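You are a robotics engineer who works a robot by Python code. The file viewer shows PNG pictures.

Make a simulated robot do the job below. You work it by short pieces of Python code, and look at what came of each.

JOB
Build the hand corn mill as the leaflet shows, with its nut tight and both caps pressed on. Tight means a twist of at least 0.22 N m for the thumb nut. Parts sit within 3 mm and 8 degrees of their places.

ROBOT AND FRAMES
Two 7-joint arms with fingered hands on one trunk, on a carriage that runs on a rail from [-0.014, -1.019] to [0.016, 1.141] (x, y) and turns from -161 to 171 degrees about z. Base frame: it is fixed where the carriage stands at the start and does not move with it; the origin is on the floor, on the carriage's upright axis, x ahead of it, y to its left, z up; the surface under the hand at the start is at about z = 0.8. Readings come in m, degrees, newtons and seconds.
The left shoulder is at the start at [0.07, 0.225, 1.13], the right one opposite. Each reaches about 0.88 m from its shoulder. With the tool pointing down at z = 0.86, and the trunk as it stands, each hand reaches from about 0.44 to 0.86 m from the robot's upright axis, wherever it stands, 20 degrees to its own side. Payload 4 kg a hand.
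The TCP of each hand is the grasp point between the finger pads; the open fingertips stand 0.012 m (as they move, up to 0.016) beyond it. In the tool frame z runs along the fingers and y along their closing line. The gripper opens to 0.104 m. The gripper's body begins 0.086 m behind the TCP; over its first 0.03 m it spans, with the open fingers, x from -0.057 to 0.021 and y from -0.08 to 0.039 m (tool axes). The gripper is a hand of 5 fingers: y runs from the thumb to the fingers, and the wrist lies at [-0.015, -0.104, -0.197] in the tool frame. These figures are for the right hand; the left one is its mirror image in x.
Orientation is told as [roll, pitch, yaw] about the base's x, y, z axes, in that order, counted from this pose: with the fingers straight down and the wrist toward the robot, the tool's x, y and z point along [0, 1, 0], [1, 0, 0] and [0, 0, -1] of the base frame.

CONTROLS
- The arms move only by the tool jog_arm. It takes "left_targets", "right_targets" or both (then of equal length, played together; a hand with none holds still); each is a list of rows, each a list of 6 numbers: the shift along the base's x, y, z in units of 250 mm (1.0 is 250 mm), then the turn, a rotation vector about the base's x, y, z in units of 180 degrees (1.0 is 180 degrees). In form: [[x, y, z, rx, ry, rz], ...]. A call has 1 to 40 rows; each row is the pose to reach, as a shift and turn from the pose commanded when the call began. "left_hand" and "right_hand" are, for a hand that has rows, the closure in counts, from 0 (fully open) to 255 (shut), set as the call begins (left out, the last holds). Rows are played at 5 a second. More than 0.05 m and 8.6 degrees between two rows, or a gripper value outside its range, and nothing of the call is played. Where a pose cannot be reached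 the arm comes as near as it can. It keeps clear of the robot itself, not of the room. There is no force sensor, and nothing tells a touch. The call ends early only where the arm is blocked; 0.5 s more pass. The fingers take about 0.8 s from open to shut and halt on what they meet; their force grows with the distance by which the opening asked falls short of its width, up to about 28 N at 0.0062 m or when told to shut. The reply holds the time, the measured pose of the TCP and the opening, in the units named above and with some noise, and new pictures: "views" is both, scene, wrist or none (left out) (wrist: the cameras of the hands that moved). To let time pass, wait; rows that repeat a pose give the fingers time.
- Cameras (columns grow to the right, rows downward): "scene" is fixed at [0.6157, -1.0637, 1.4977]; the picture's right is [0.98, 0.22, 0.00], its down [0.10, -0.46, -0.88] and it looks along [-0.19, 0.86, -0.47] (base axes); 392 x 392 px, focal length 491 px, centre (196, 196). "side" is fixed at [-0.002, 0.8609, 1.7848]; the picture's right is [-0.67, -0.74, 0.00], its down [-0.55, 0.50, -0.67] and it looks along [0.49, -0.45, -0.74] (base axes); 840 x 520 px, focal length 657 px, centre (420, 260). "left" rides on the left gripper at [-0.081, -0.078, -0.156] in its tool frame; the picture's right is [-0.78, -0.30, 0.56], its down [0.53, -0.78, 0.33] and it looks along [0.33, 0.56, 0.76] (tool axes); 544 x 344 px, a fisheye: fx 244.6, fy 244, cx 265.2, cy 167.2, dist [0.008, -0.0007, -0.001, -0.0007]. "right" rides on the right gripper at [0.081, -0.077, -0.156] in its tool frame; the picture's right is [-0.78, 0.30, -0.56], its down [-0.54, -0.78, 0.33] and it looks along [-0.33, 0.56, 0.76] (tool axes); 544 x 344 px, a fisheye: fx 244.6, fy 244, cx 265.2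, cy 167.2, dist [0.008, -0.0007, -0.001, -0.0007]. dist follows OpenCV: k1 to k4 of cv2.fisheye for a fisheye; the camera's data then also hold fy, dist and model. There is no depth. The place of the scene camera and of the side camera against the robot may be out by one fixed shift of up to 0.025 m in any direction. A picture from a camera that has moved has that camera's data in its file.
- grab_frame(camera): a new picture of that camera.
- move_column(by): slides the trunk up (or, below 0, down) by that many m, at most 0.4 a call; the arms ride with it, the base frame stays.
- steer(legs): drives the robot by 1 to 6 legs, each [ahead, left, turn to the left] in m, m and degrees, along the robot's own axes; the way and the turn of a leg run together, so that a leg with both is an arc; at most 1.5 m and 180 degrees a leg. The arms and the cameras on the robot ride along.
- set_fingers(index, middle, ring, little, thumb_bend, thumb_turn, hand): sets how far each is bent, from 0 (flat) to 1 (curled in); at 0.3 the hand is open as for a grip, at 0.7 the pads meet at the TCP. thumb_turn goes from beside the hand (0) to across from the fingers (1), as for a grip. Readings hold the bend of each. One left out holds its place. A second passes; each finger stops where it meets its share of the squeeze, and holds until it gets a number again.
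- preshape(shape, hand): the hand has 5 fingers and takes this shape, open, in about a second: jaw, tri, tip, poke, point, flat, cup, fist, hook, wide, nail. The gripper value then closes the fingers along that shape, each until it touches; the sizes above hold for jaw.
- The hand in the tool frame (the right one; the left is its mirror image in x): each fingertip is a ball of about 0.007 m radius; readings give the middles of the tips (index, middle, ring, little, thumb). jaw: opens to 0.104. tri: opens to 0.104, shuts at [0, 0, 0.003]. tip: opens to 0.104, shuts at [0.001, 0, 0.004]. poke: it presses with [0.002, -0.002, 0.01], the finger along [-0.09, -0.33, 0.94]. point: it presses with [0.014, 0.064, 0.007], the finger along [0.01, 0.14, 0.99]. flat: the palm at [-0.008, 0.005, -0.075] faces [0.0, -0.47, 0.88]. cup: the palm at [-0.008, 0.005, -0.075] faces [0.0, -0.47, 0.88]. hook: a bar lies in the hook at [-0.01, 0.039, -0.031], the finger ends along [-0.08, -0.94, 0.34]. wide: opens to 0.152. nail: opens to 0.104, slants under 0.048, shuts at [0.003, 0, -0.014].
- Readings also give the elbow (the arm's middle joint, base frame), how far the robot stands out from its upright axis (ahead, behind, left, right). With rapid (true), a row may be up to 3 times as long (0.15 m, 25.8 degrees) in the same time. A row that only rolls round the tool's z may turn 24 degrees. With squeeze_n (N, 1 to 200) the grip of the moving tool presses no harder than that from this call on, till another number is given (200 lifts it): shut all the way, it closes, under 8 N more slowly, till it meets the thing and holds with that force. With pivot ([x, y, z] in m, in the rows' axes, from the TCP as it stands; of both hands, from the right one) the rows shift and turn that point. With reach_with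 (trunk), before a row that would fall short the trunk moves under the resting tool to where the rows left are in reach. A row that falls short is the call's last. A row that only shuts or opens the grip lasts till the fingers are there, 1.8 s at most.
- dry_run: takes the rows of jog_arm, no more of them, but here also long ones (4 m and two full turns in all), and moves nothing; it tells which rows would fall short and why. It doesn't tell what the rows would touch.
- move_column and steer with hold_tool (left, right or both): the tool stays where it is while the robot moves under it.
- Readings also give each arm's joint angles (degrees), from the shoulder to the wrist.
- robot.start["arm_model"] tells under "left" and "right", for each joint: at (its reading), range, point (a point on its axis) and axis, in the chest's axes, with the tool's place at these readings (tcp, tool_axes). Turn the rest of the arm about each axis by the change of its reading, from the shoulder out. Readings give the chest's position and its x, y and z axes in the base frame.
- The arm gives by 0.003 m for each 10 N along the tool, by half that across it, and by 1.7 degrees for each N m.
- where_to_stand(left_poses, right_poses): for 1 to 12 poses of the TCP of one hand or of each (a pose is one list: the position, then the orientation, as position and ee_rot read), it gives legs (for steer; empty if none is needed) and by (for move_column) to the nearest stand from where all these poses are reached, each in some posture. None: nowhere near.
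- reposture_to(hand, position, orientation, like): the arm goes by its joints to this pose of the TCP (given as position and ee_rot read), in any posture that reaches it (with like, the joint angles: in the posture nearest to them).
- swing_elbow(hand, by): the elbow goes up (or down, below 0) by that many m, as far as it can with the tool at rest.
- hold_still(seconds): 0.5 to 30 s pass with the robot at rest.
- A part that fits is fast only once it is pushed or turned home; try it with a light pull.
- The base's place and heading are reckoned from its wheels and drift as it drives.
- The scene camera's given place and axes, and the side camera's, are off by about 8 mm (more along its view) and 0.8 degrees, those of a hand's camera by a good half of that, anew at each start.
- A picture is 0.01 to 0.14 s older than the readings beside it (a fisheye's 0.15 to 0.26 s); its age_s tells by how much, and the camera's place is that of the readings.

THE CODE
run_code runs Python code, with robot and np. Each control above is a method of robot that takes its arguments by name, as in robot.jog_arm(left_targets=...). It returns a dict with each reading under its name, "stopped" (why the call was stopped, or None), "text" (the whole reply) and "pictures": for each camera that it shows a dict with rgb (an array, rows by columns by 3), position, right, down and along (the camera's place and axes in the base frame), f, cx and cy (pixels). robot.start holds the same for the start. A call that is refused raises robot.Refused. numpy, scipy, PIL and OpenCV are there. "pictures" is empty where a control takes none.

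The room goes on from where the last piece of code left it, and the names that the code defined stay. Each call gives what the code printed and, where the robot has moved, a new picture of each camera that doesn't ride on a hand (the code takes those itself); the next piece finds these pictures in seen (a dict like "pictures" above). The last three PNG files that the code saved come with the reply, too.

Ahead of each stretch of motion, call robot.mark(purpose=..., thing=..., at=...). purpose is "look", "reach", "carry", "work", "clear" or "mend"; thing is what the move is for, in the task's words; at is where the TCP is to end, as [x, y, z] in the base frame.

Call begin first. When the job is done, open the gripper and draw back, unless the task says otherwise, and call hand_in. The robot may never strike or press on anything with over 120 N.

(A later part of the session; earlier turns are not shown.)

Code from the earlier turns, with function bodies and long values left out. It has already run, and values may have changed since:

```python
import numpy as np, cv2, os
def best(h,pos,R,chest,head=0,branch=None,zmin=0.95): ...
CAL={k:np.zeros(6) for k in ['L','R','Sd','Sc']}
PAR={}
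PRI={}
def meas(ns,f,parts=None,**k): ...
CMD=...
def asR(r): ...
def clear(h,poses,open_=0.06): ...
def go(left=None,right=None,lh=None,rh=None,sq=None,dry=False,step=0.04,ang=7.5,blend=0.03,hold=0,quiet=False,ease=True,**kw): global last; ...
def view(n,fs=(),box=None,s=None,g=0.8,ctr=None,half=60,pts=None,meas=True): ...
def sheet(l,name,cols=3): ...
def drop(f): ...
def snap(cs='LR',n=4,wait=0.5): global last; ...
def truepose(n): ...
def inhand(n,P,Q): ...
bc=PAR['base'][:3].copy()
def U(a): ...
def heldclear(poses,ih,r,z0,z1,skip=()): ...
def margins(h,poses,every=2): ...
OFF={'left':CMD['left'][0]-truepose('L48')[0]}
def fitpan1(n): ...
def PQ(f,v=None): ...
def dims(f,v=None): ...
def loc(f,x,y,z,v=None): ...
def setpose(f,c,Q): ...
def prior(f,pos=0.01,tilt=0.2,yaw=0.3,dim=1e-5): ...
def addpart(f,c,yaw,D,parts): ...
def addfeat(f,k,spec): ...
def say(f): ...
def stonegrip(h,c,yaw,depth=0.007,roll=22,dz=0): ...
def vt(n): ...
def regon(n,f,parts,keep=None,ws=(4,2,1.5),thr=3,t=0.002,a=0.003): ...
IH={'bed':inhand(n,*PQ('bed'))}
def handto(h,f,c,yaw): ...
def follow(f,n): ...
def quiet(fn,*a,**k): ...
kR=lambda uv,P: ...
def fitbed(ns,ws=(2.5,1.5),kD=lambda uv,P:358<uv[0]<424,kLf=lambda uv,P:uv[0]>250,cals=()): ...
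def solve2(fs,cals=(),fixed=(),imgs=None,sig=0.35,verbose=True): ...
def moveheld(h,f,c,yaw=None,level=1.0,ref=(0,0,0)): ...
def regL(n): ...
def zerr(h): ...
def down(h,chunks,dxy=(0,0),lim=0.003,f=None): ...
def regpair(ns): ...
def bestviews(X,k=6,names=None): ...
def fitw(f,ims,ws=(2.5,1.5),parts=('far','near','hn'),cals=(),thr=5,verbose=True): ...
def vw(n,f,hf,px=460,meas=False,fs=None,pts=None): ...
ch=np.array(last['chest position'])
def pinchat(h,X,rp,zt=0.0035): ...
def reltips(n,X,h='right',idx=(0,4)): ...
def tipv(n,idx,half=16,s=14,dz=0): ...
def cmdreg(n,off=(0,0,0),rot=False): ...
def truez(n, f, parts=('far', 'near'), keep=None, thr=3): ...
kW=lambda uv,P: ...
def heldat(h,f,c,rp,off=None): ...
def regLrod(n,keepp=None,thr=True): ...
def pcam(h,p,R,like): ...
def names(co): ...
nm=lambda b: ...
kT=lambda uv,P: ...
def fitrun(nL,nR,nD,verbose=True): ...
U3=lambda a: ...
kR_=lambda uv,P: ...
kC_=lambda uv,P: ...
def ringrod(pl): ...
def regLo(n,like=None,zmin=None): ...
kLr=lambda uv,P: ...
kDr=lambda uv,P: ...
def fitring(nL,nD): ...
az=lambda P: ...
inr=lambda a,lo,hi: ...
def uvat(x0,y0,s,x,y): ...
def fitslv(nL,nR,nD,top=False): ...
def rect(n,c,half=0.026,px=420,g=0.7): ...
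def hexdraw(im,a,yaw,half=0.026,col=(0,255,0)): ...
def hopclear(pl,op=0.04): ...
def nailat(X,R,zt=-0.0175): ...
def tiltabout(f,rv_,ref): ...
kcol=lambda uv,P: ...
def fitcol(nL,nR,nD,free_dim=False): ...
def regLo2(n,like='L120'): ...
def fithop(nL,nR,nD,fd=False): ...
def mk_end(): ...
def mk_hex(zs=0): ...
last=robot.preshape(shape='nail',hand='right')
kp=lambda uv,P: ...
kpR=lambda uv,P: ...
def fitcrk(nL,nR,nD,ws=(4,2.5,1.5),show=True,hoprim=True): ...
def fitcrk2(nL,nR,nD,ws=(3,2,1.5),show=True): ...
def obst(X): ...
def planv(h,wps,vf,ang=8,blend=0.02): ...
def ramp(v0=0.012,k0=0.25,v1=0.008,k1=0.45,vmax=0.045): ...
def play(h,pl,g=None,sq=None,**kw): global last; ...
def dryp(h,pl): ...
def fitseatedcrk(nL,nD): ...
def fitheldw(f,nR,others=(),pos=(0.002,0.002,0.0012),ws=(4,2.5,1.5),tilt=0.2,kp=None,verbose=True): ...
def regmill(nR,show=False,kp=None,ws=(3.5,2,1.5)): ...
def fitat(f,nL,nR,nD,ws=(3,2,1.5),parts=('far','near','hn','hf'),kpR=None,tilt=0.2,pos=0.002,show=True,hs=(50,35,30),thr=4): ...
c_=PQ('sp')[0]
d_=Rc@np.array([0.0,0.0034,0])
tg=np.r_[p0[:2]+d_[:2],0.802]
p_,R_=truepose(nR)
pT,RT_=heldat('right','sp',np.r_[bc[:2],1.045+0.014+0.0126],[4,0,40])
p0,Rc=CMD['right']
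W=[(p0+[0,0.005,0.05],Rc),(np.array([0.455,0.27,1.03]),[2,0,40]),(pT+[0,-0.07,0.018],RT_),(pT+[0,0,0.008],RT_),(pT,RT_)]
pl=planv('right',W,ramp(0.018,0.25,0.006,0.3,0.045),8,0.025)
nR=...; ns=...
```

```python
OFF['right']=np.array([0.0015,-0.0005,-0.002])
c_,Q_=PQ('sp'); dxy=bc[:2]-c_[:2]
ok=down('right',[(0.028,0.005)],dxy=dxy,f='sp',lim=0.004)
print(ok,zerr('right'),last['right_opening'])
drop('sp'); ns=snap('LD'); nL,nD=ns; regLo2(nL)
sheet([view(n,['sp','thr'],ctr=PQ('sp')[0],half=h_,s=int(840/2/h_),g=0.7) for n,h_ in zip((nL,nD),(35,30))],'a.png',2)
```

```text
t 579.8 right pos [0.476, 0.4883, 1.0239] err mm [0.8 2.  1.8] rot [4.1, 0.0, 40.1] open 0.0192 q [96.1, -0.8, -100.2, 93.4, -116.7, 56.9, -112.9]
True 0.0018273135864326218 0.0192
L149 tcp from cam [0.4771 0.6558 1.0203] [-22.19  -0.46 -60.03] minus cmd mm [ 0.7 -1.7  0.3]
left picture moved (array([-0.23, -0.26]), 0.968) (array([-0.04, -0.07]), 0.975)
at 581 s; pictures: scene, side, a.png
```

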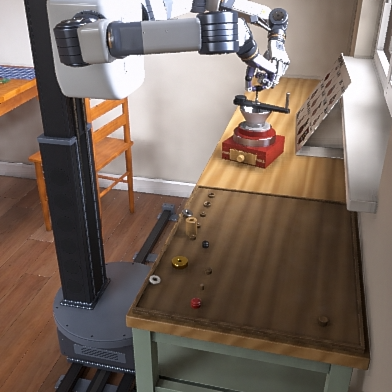

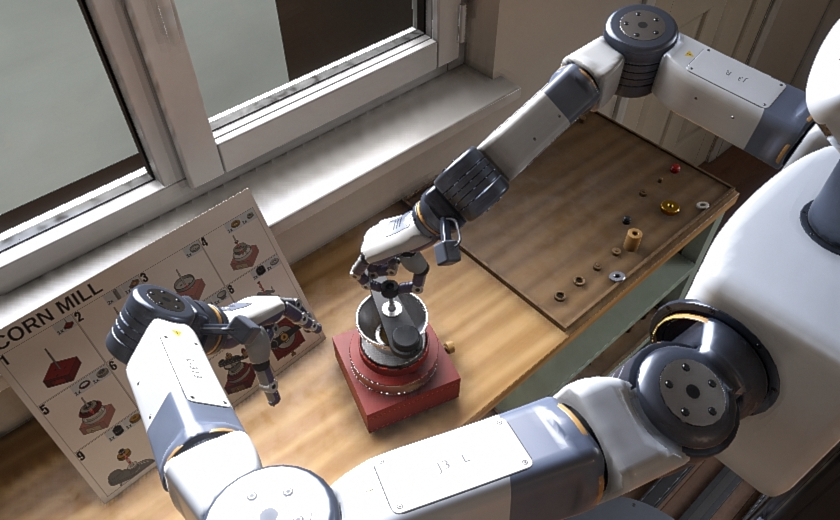

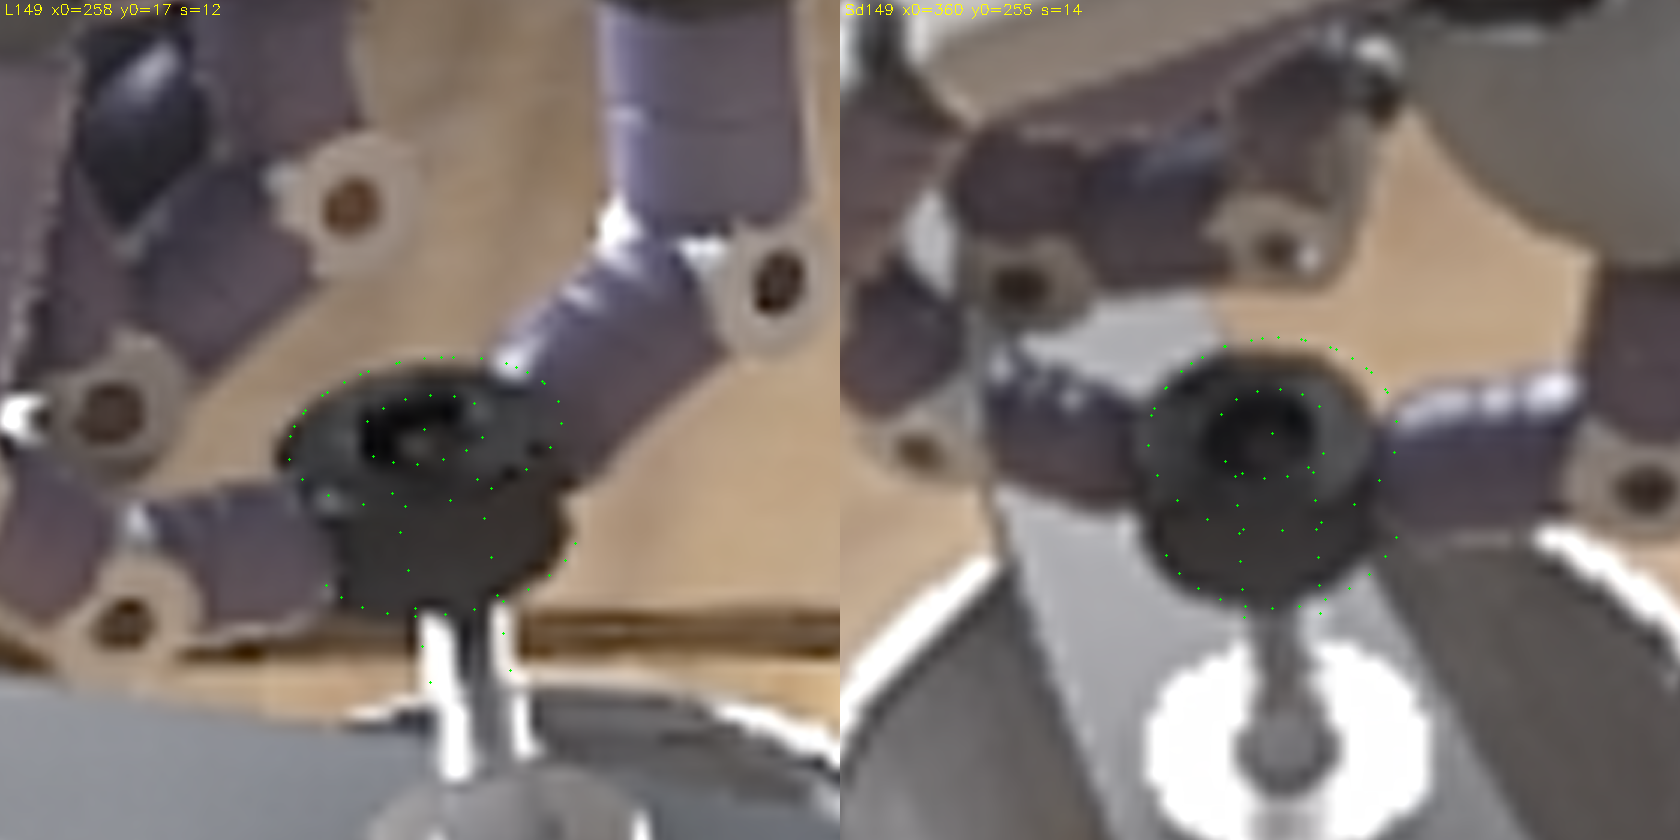

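```python
ok=down('right',[(0.0365,0.006)],dxy=(-0.0007,-0.0005),f='sp',lim=0.004)
print(ok,zerr('right'),last['right_opening'])
ns=snap('LD'); nL,nD=ns; regLo2(nL)
sheet([view(n,['sp','thr'],ctr=PQ('sp')[0],half=h_,s=int(840/2/h_),g=0.7) for n,h_ in zip((nL,nD),(35,30))],'a.png',2)
XB=PQ('wB')[0]; print(XB); bv_=bestviews(XB,8); print(bv_)
sheet([view(n,['wB'],ctr=XB,half=56,s=4,g=0.6) for _,n in bv_],'b.png',4)
```

```text
t 584.7 right pos [0.4734, 0.4865, 0.9856] err mm [-1.1  0.7  0. ] rot [4.2, -0.1, 40.2] open 0.0194 q [92.6, -1.1, -103.1, 93.0, -121.4, 54.8, -110.7]
True 2.7313586432597958e-05 0.0194
L150 tcp from cam [0.4769 0.6559 1.0203] [-22.19  -0.47 -60.03] minus cmd mm [ 0.5 -1.6  0.3]
left picture moved (array([-0.2 , -0.31]), 0.973) (array([-0.15, -0.06]), 0.967)
[0.3505 0.0406 0.8218]
[(np.float64(0.78), 'L23'), (np.float64(0.81), 'L22'), (np.float64(1.0), 'L21'), (np.float64(1.04), 'R70'), (np.float64(1.06), 'L24'), (np.float64(1.25), 'L6'), (np.float64(1.25), 'L8'), (np.float64(1.26), 'L7')]
at 586 s; pictures: scene, side, a.png, b.png
```

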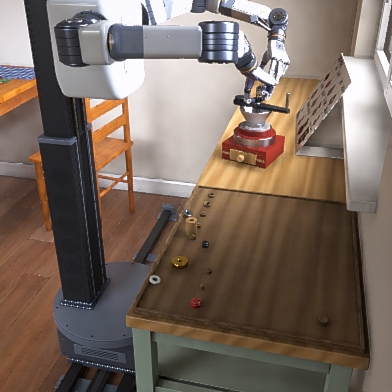

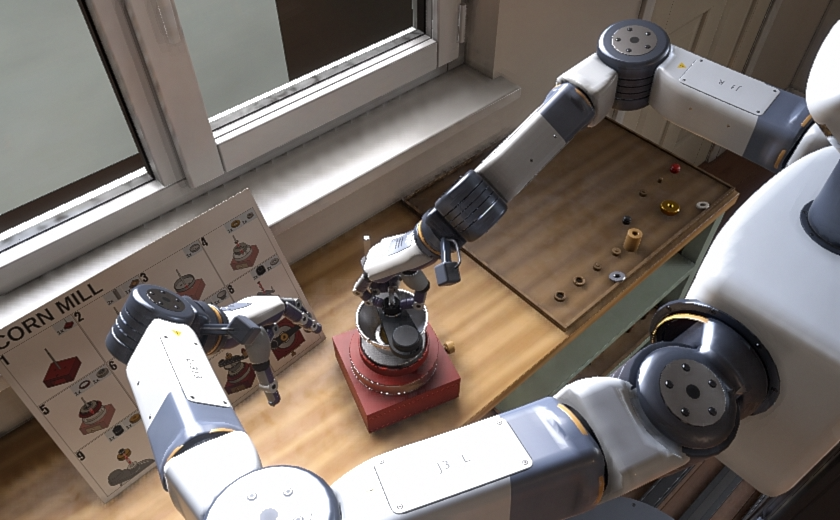

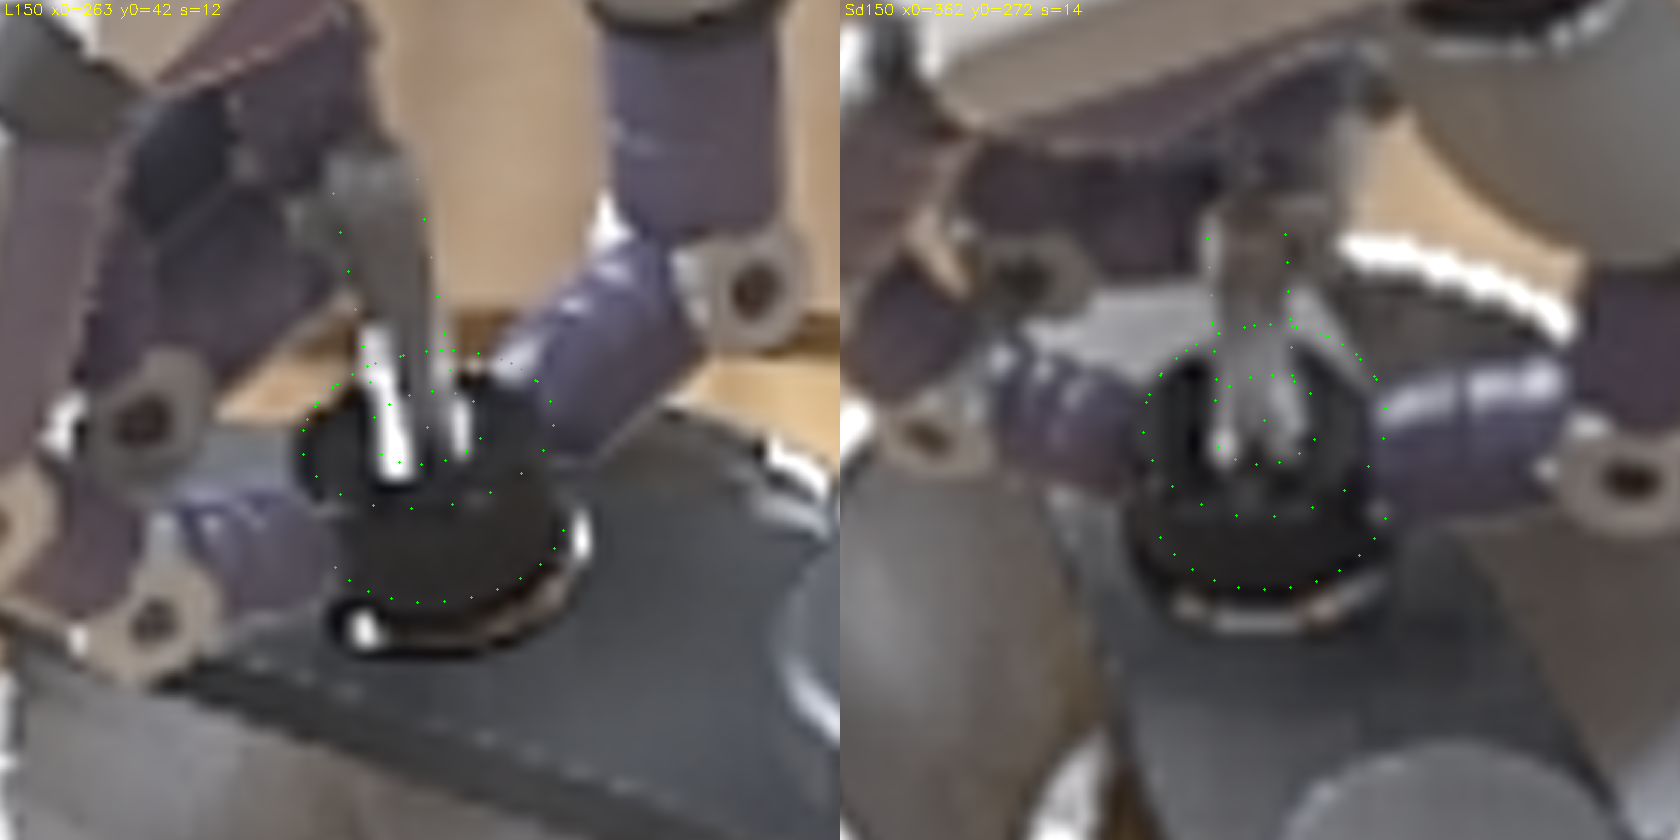

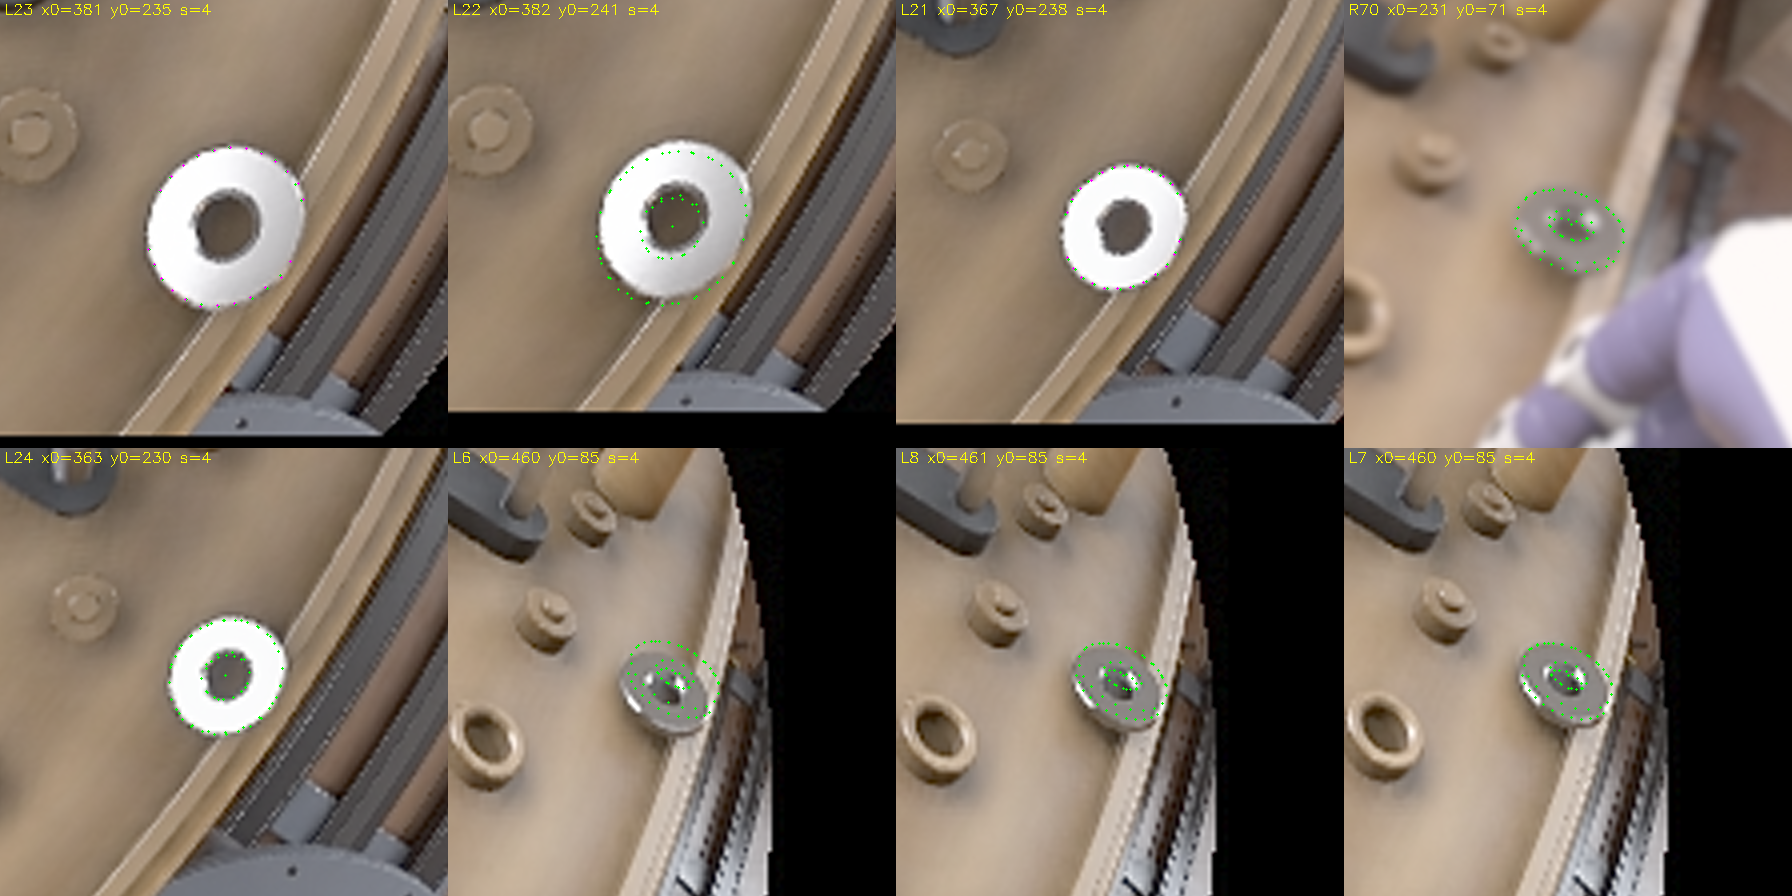

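```python
say('wB')
XB=np.array([0.3505,0.0406,0.8168])
for yw,rl in ((-90,-16),(-90,-8),(-90,0),(-80,-10),(90,16),(90,8),(90,0),(80,8),(70,8)):
    Rw=asR([rl,0,yw]); pw=XB-Rw@np.array([0.002,-0.0005,-0.0135])
    m=best('right',pw,Rw,ch,branch=-1); print(yw,rl,np.round(pw,4),round(float(m[0])),np.round(m[1]))
```

```text
wB c [0.3505 0.0406 0.8218] from rod mm [-123.6 -447.8] axis deg [18.2 -5.5] yaw 0.0 {'r': np.float64(14.3), 'ri': np.float64(6.0), 'h': np.float64(3.0)}
-90 -16 [0.3449 0.0401 0.8044] 20 [  80.   34. -125.  112. -104.   95.  -10.]
-90 -8 [0.3466 0.0401 0.8037] 19 [  81.   33. -128.  116. -110.   93.   -1.]
-90 0 [0.3485 0.0401 0.8033] 16 [  82.   33. -131.  120. -117.   93.    8.]
-80 -10 [0.3463 0.0394 0.8039] 17 [  82.   33. -130.  118. -115.   94.   -8.]
90 16 [0.3487 0.0411 0.8033] 41 [ 23.  60. -49. 103. -82.  69. 118.]
90 8 [0.3506 0.0411 0.8032] 36 [ 18.  63. -47. 108. -86.  62. 116.]
90 0 [0.3525 0.0411 0.8033] 31 [ 12.  65. -43. 113. -90.  55. 114.]
80 8 [0.3507 0.0411 0.8032] 33 [ 12.  65. -42. 111. -88.  56. 125.]
70 8 [0.3508 0.041  0.8032] 30 [  7.  66. -39. 114. -93.  49. 135.]
at 586 s; pictures: none, as the robot has not moved
```

```python
OFF['right']=np.array([0.0,-0.0005,0.0])
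p0,Rc=CMD['right']
Rw=asR([-10,0,-90]); pwB=XB-Rw@np.array([0.002,-0.0005,-0.0135])+OFF['right']; pw=pwB+[0,0,0.02]
W=[(p0+[0,0,0.082],Rc),(np.array([0.455,0.37,1.06]),[2,0,22]),(np.array([0.40,0.15,0.96]),[-5,0,-50]),(pw+[0,0.005,0.045],[-10,0,-85]),(pw,Rw)]
pl=planv('right',W,ramp(),8,0.015)
print(clear('right',pl[4:],0.03),margins('right',pl))
if dryp('right',pl+[(pw-[0,0,0.022],Rw)]):
    robot.mark(purpose='clear',thing='black spacer',at=[float(x) for x in p0+[0,0,0.082]])
    play('right',[(p0,Rc)]*2,g=160)
    robot.mark(purpose='reach',thing='steel washer',at=[float(x) for x in pwB])
    play('right',pl)
    ns=snap('LRDC'); nL,nR,nD,nC=ns; regLo2(nL); cmdreg(nR,OFF['right'])
    PAR['sp'][:5]=[bc[0],bc[1],1.005,0,0]; drop('sp')
    sheet([view(nR,['wB'],box=(170,120,350,290),s=5,g=0.6),view(nL,['sp'],ctr=PQ('sp')[0],half=35,s=12,g=0.7),view(nD,['wB'],ctr=XB,half=30,s=14,g=0.7),view(nC,['wB'],ctr=XB,half=30,s=14,g=0.7)],'a.png',2)
```

```text
{'table': (0.01, 18, 23), 'rod': (0.021, 0, 14)} [23, 23, 28, 27, 21, 18, 16, 15, 16, 17, 18, 19, 19]
24 rows: every row is in reach
right 
t 589.3 right pos [0.4737, 0.4867, 0.9857] err mm [-0.8  0.9  0.1] rot [4.2, -0.1, 40.2] open 0.04 q [92.6, -1.1, -103.1, 92.9, -121.4, 54.8, -110.7]
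t 594.3 right pos [0.3466, 0.0405, 0.8223] err mm [ 0.4  0.9 -1.6] rot [-9.9, -0.2, -89.8] open 0.0385 q [82.4, 35.1, -126.0, 117.4, -108.1, 95.7, -3.2]
L151 tcp from cam [0.4771 0.656  1.0202] [-22.19  -0.47 -60.04] minus cmd mm [ 0.7 -1.5  0.2]
R151 tcp from cam [0.346  0.0408 0.8246] [ -9.96  -0.09 -89.77] minus cmd mm [-0.2  1.2  0.8]
left picture moved (array([-0.19, -0.25]), 0.97) (array([-0.  , -0.08]), 0.975)
at 596 s; pictures: scene, side, a.png
```

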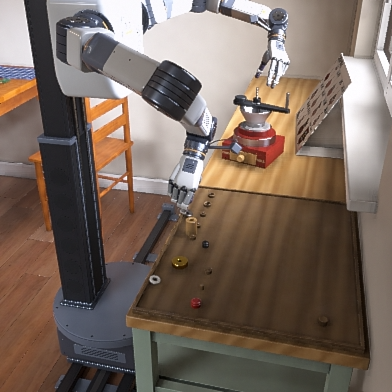

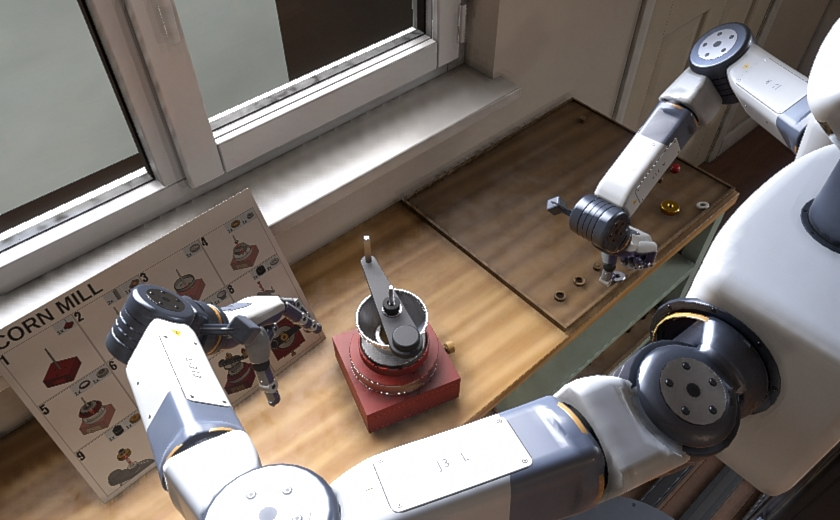

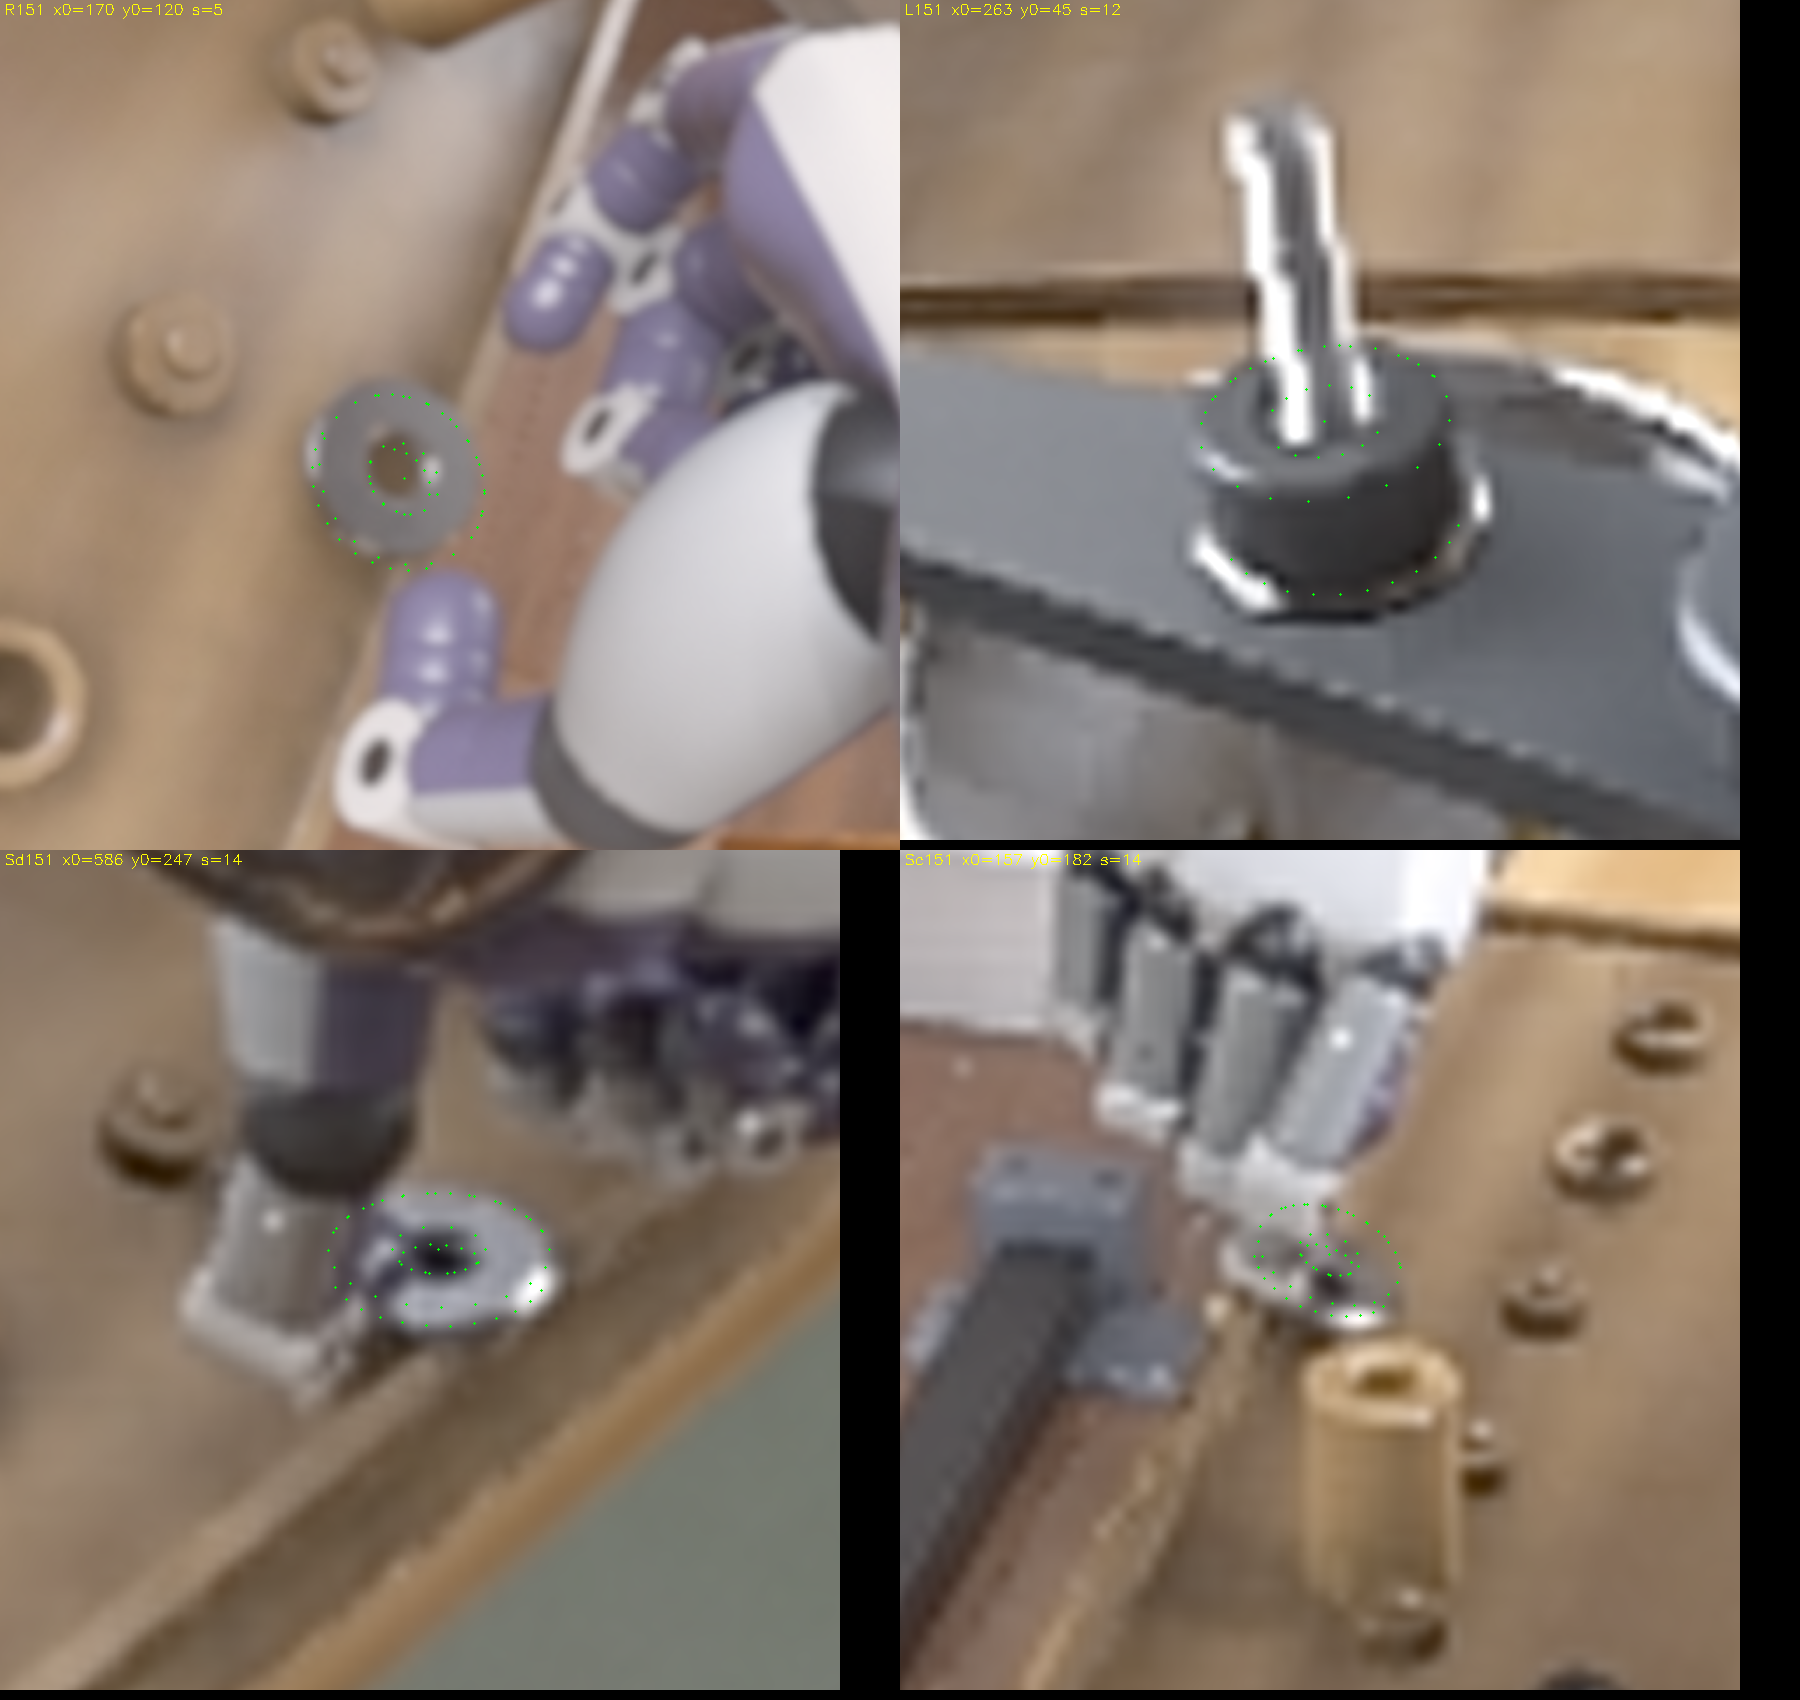

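```python
wB0=PAR['wB'].copy(); drop('wB')
PAR['wB'][:5]=[0.349,0.038,0.8188,0,np.radians(17)]; PAR['wB'][6:9]=[0.0143,0.0059,0.003]
PRI['wB']=(PAR['wB'].copy(),np.r_[0.003,0.003,0.002,0.04,0.08,1e-5,1e-5,1e-5,1e-5])
for w in (4,2.5,1.5):
    meas([nR],'wB',['far','near','hn','hf'],w=w,thr=2.5)
    meas([nD],'wB',['far','near'],w=min(w,2),thr=5,keep=lambda uv,P: uv[0]>615)
    meas(['Sc147','Sc141'],'wB',['far','near'],w=min(w,2),thr=5)
    solve2(['wB'],verbose=(w==1.5))
say('wB')
p_,R_=truepose(nR); c_=PQ('wB')[0]; print('in tool',np.round((c_-p_)@R_*1000,1)); reltips(nR,c_)
def rimpts(x,z): return np.array([[x,y,z] for y in np.arange(-0.02,0.11,0.008)])
sheet([view(nR,['wB'],box=(200,150,320,280),s=7,g=0.6,pts=np.vstack([rimpts(0.3425,0.8114),rimpts(0.3425,0.8174)])),view('Sd146',['wB'],ctr=XB,half=25,s=16,g=0.7,pts=np.vstack([rimpts(0.3425,0.8174)])),view('Sc147',['wB'],ctr=XB,half=20,s=20,g=0.7)],'a.png',2)
```

```text
wB [351.5  38.3 819.5 -47.7 359.6   0. ] +- [ 0.1  0.1  0.2 14.5 20.   0. ]
{('R151', 'wB'): (32, 0.46), ('Sd151', 'wB'): (15, 0.61), ('Sc147', 'wB'): (24, 0.11), ('Sc141', 'wB'): (21, 0.13)}
wB c [0.3515 0.0383 0.8195] from rod mm [-122.7 -450.1] axis deg [20.2  2.7] yaw 0.0 {'r': np.float64(14.3), 'ri': np.float64(5.9), 'h': np.float64(3.0)}
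in tool [6.  1.8 3.4]
tips rel mm [[ -2.1 -24.7  17.4]
 [ -1.7  29.6  18.8]] cmd-true [ 0.  -0.5  0. ]
at 596 s; pictures: a.png
```

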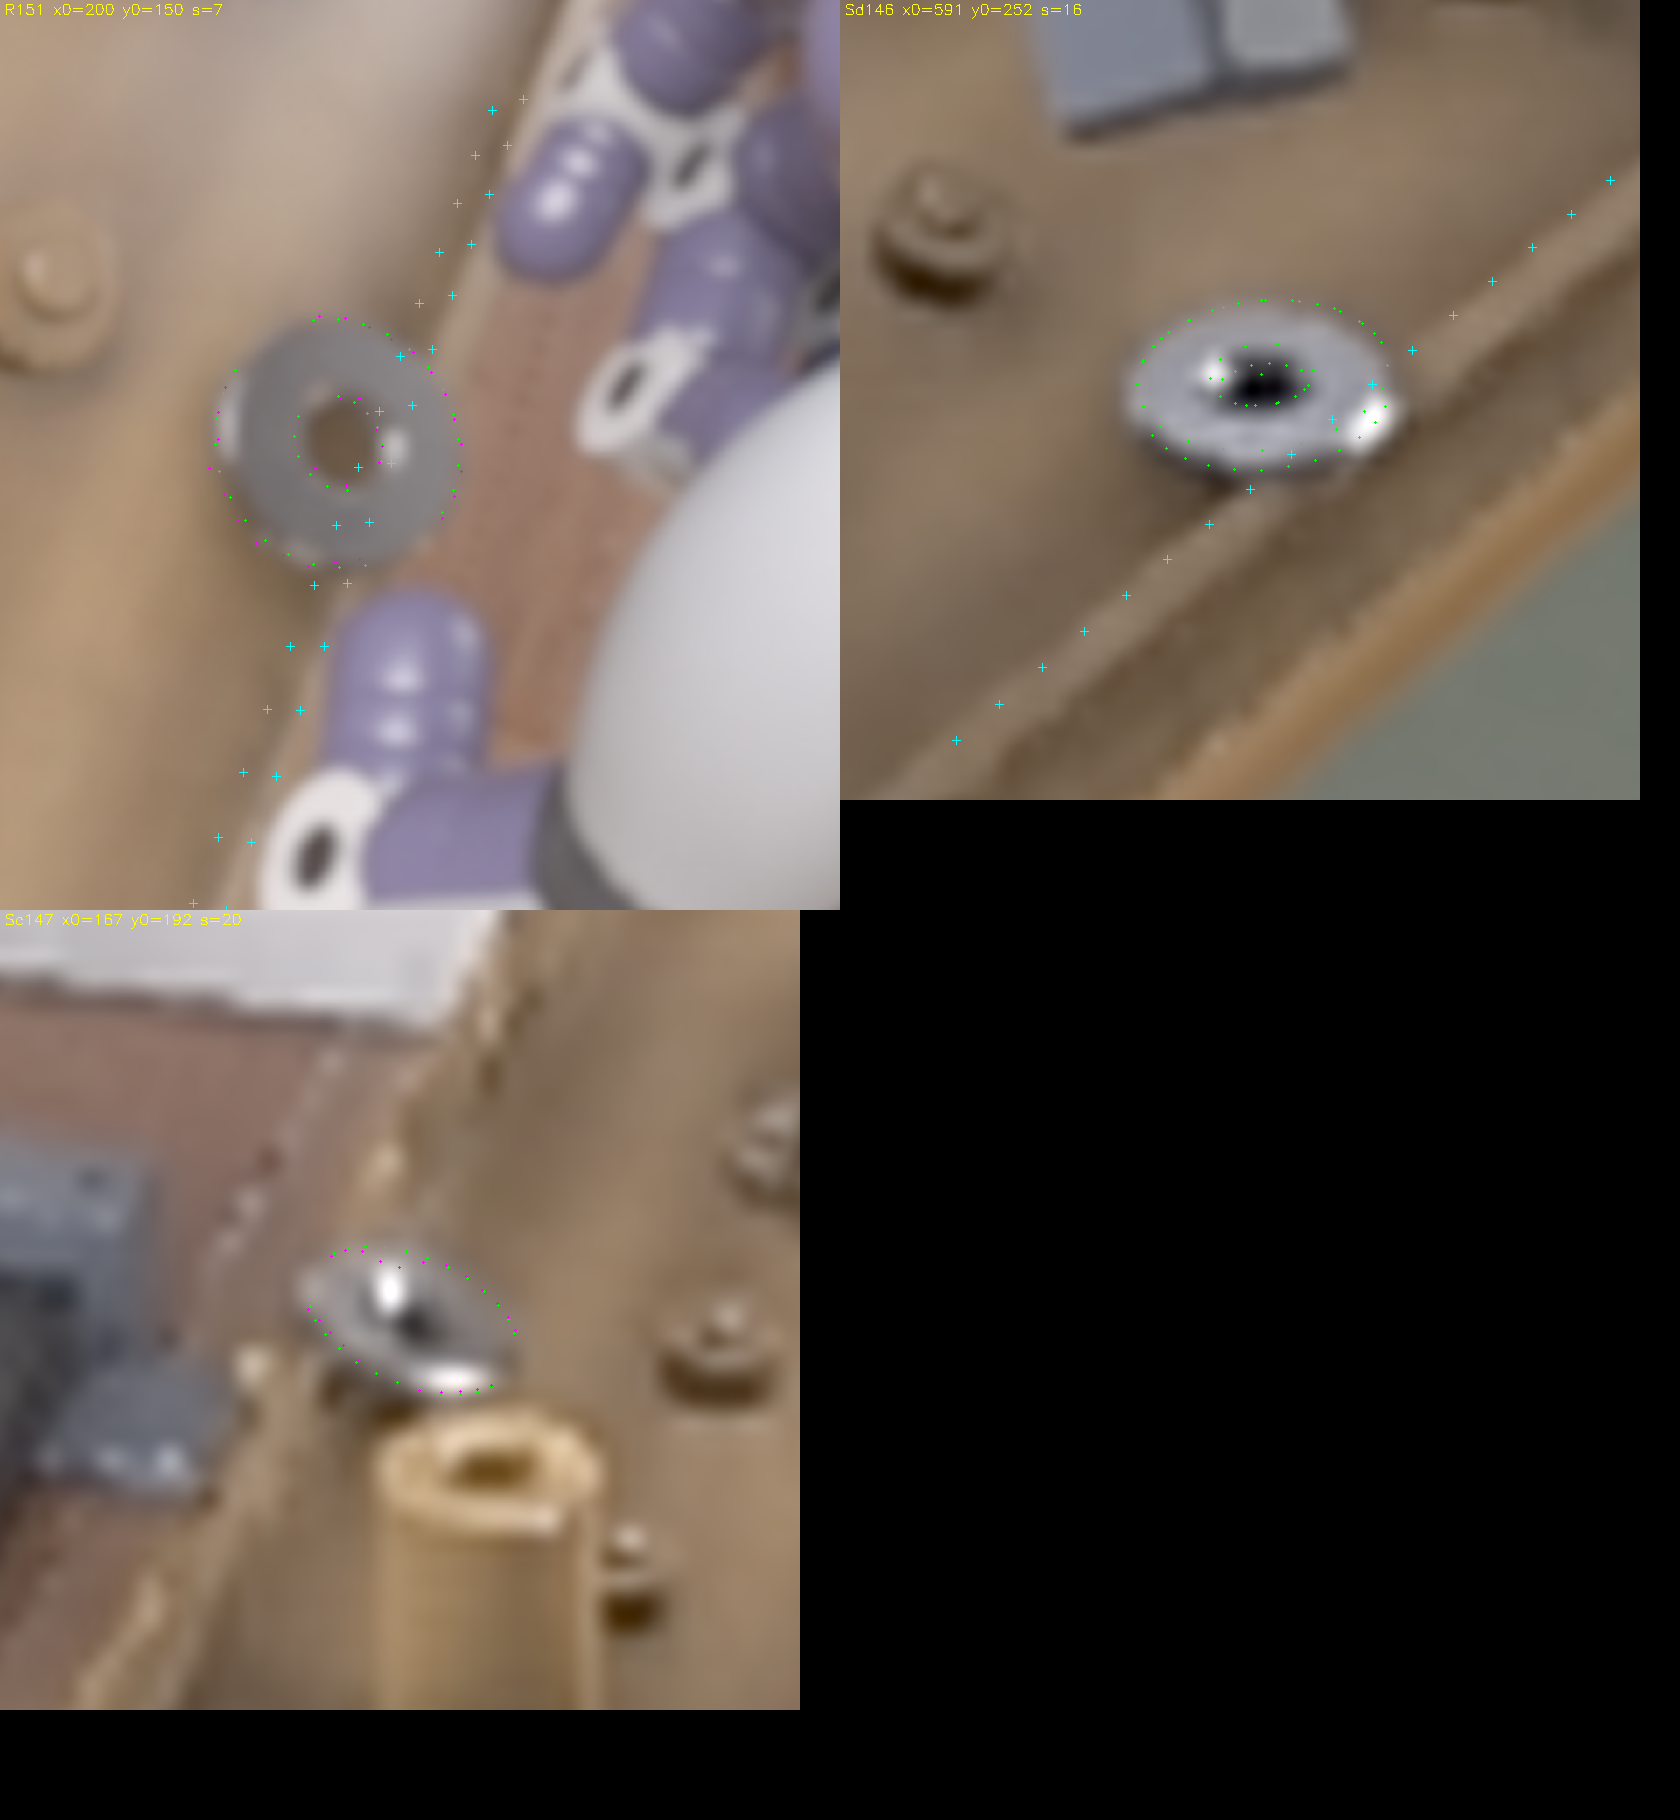

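```python
c_,Q_=PQ('wB'); XB=c_-Q_[:,2]*0.0015
Rw=asR([-15,0,-90]); tg=XB+[0,0,-0.0008]-Rw@np.array([0.0022,-0.0005,-0.0135])+OFF['right']; print(tg,tg-CMD['right'][0])
go(right=[(tg+[0,0,0.011],Rw),(tg,Rw)],step=0.005,blend=0.003)
print(zerr('right'),last['right_opening'],np.round(np.array(last['right_fingertips'])*1000,1)[[0,4]].tolist())
ns=snap('RC'); nR=ns[0]; cmdreg(nR,OFF['right']); drop('wB')
sheet([view(nR,['wB'],box=(200,150,320,280),s=7,g=0.6),view(ns[1],['wB'],ctr=XB,half=20,s=20,g=0.7)],'a.png',2)
```

```text
[0.3454 0.0372 0.8048] [-0.0008 -0.0024 -0.019 ]
t 599.2 right pos [0.3447, 0.0385, 0.8038] err mm [-0.7  1.3 -1. ] rot [-14.8, 0.0, -89.9] open 0.0385 q [80.3, 34.0, -126.0, 112.2, -105.7, 94.4, -8.9]
-0.0010405134460366172 0.0385 [[0.8, 26.6, -13.4], [1.2, -27.7, -14.9]]
R152 tcp from cam [0.3448 0.0368 0.8053] [-14.83  -0.07 -89.78] minus cmd mm [-0.6 -0.4  0.4]
at 600 s; pictures: scene, side, a.png
```

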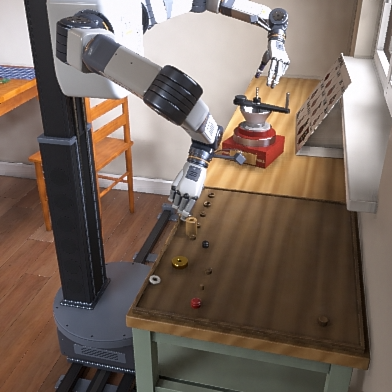

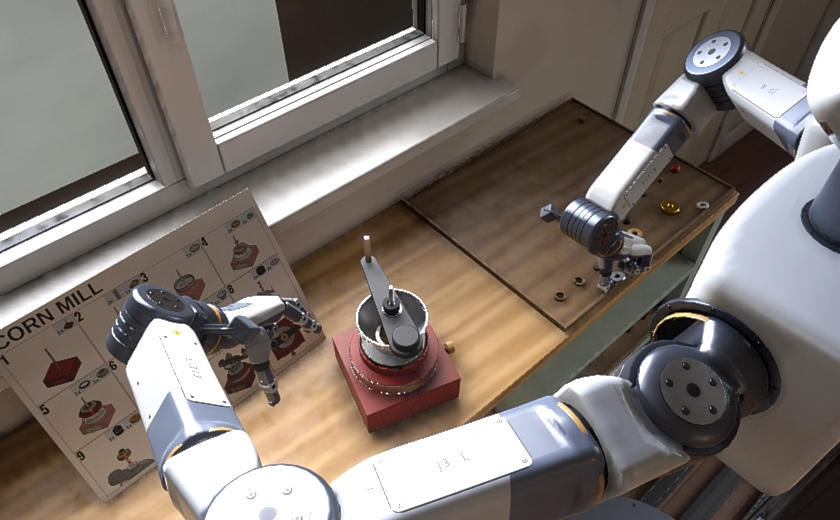

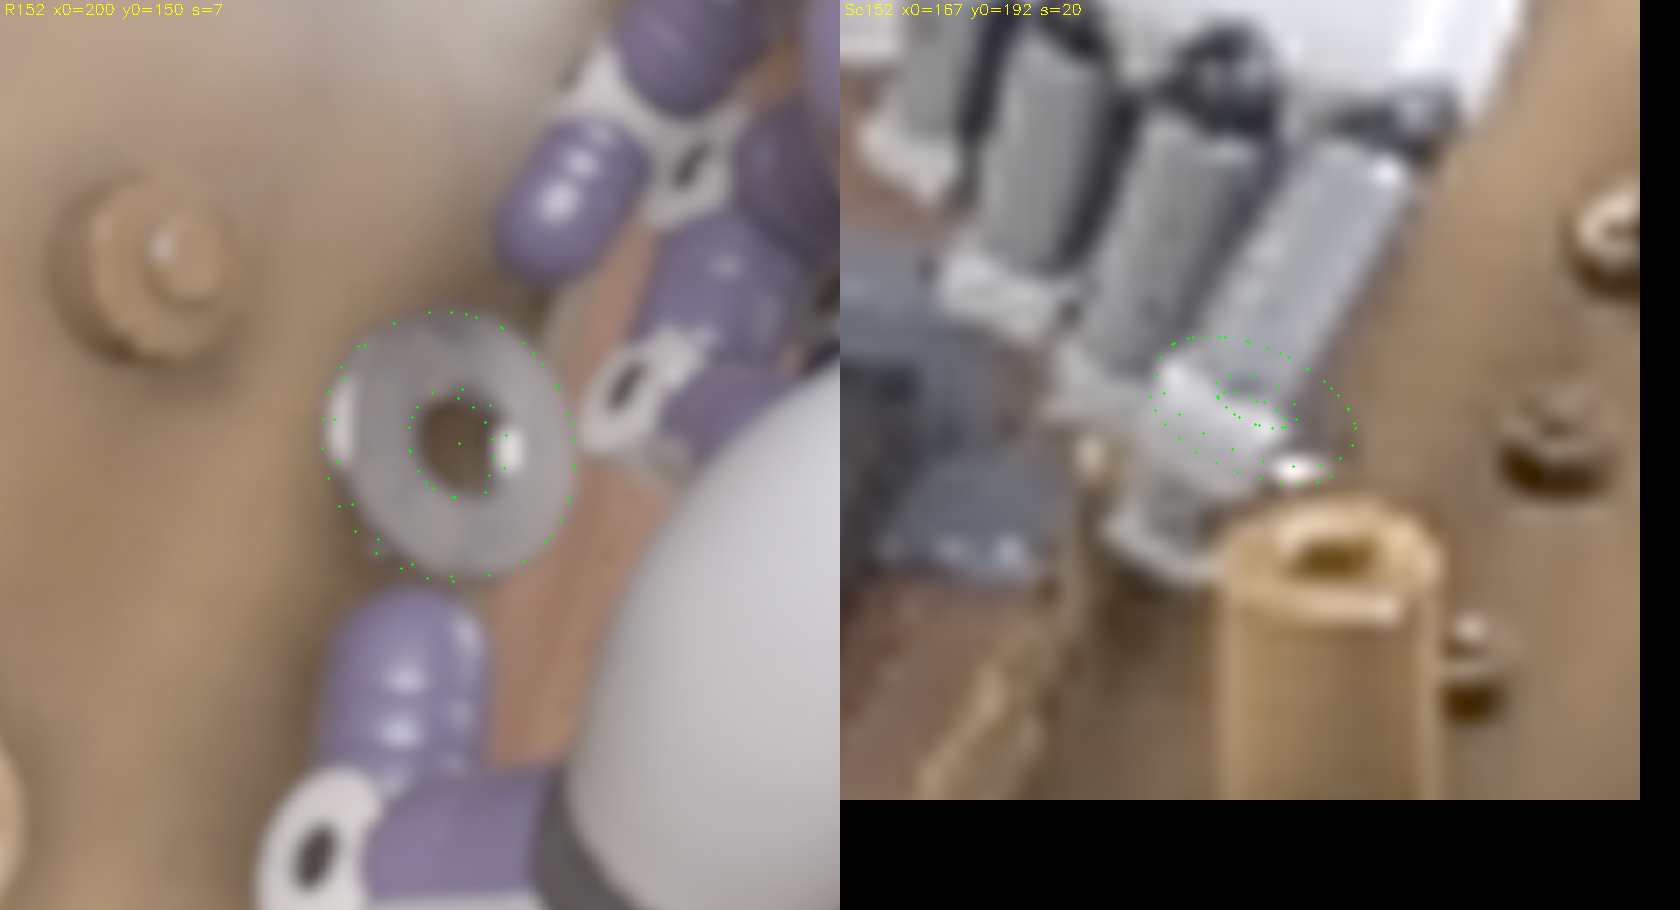

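```python
go(right=[(tg,None)],rh=255,sq=5,hold=0)
print(zerr('right'),last['right_opening'],np.round(np.array(last['right_fingertips'])*1000,1)[[0,4]].tolist())
ns=snap('R'); nR=ns[0]; cmdreg(nR,OFF['right'])
sheet([view(nR,['wB'],box=(200,150,320,280),s=7,g=0.6)],'a.png',2)
```

```text
t 603.7 right pos [0.345, 0.0385, 0.8047] err mm [-0.4  1.3 -0.1] rot [-14.8, 0.0, -89.9] open 0.0234 q [80.4, 34.1, -125.9, 112.4, -105.6, 94.4, -8.9]
-0.00014051344603660532 0.0234 [[2.9, 17.7, -13.6], [2.4, -20.6, -14.2]]
R153 tcp from cam [0.345  0.038  0.8054] [-14.81  -0.01 -89.75] minus cmd mm [-0.4  0.8  0.6]
at 604 s; pictures: scene, side, a.png
```

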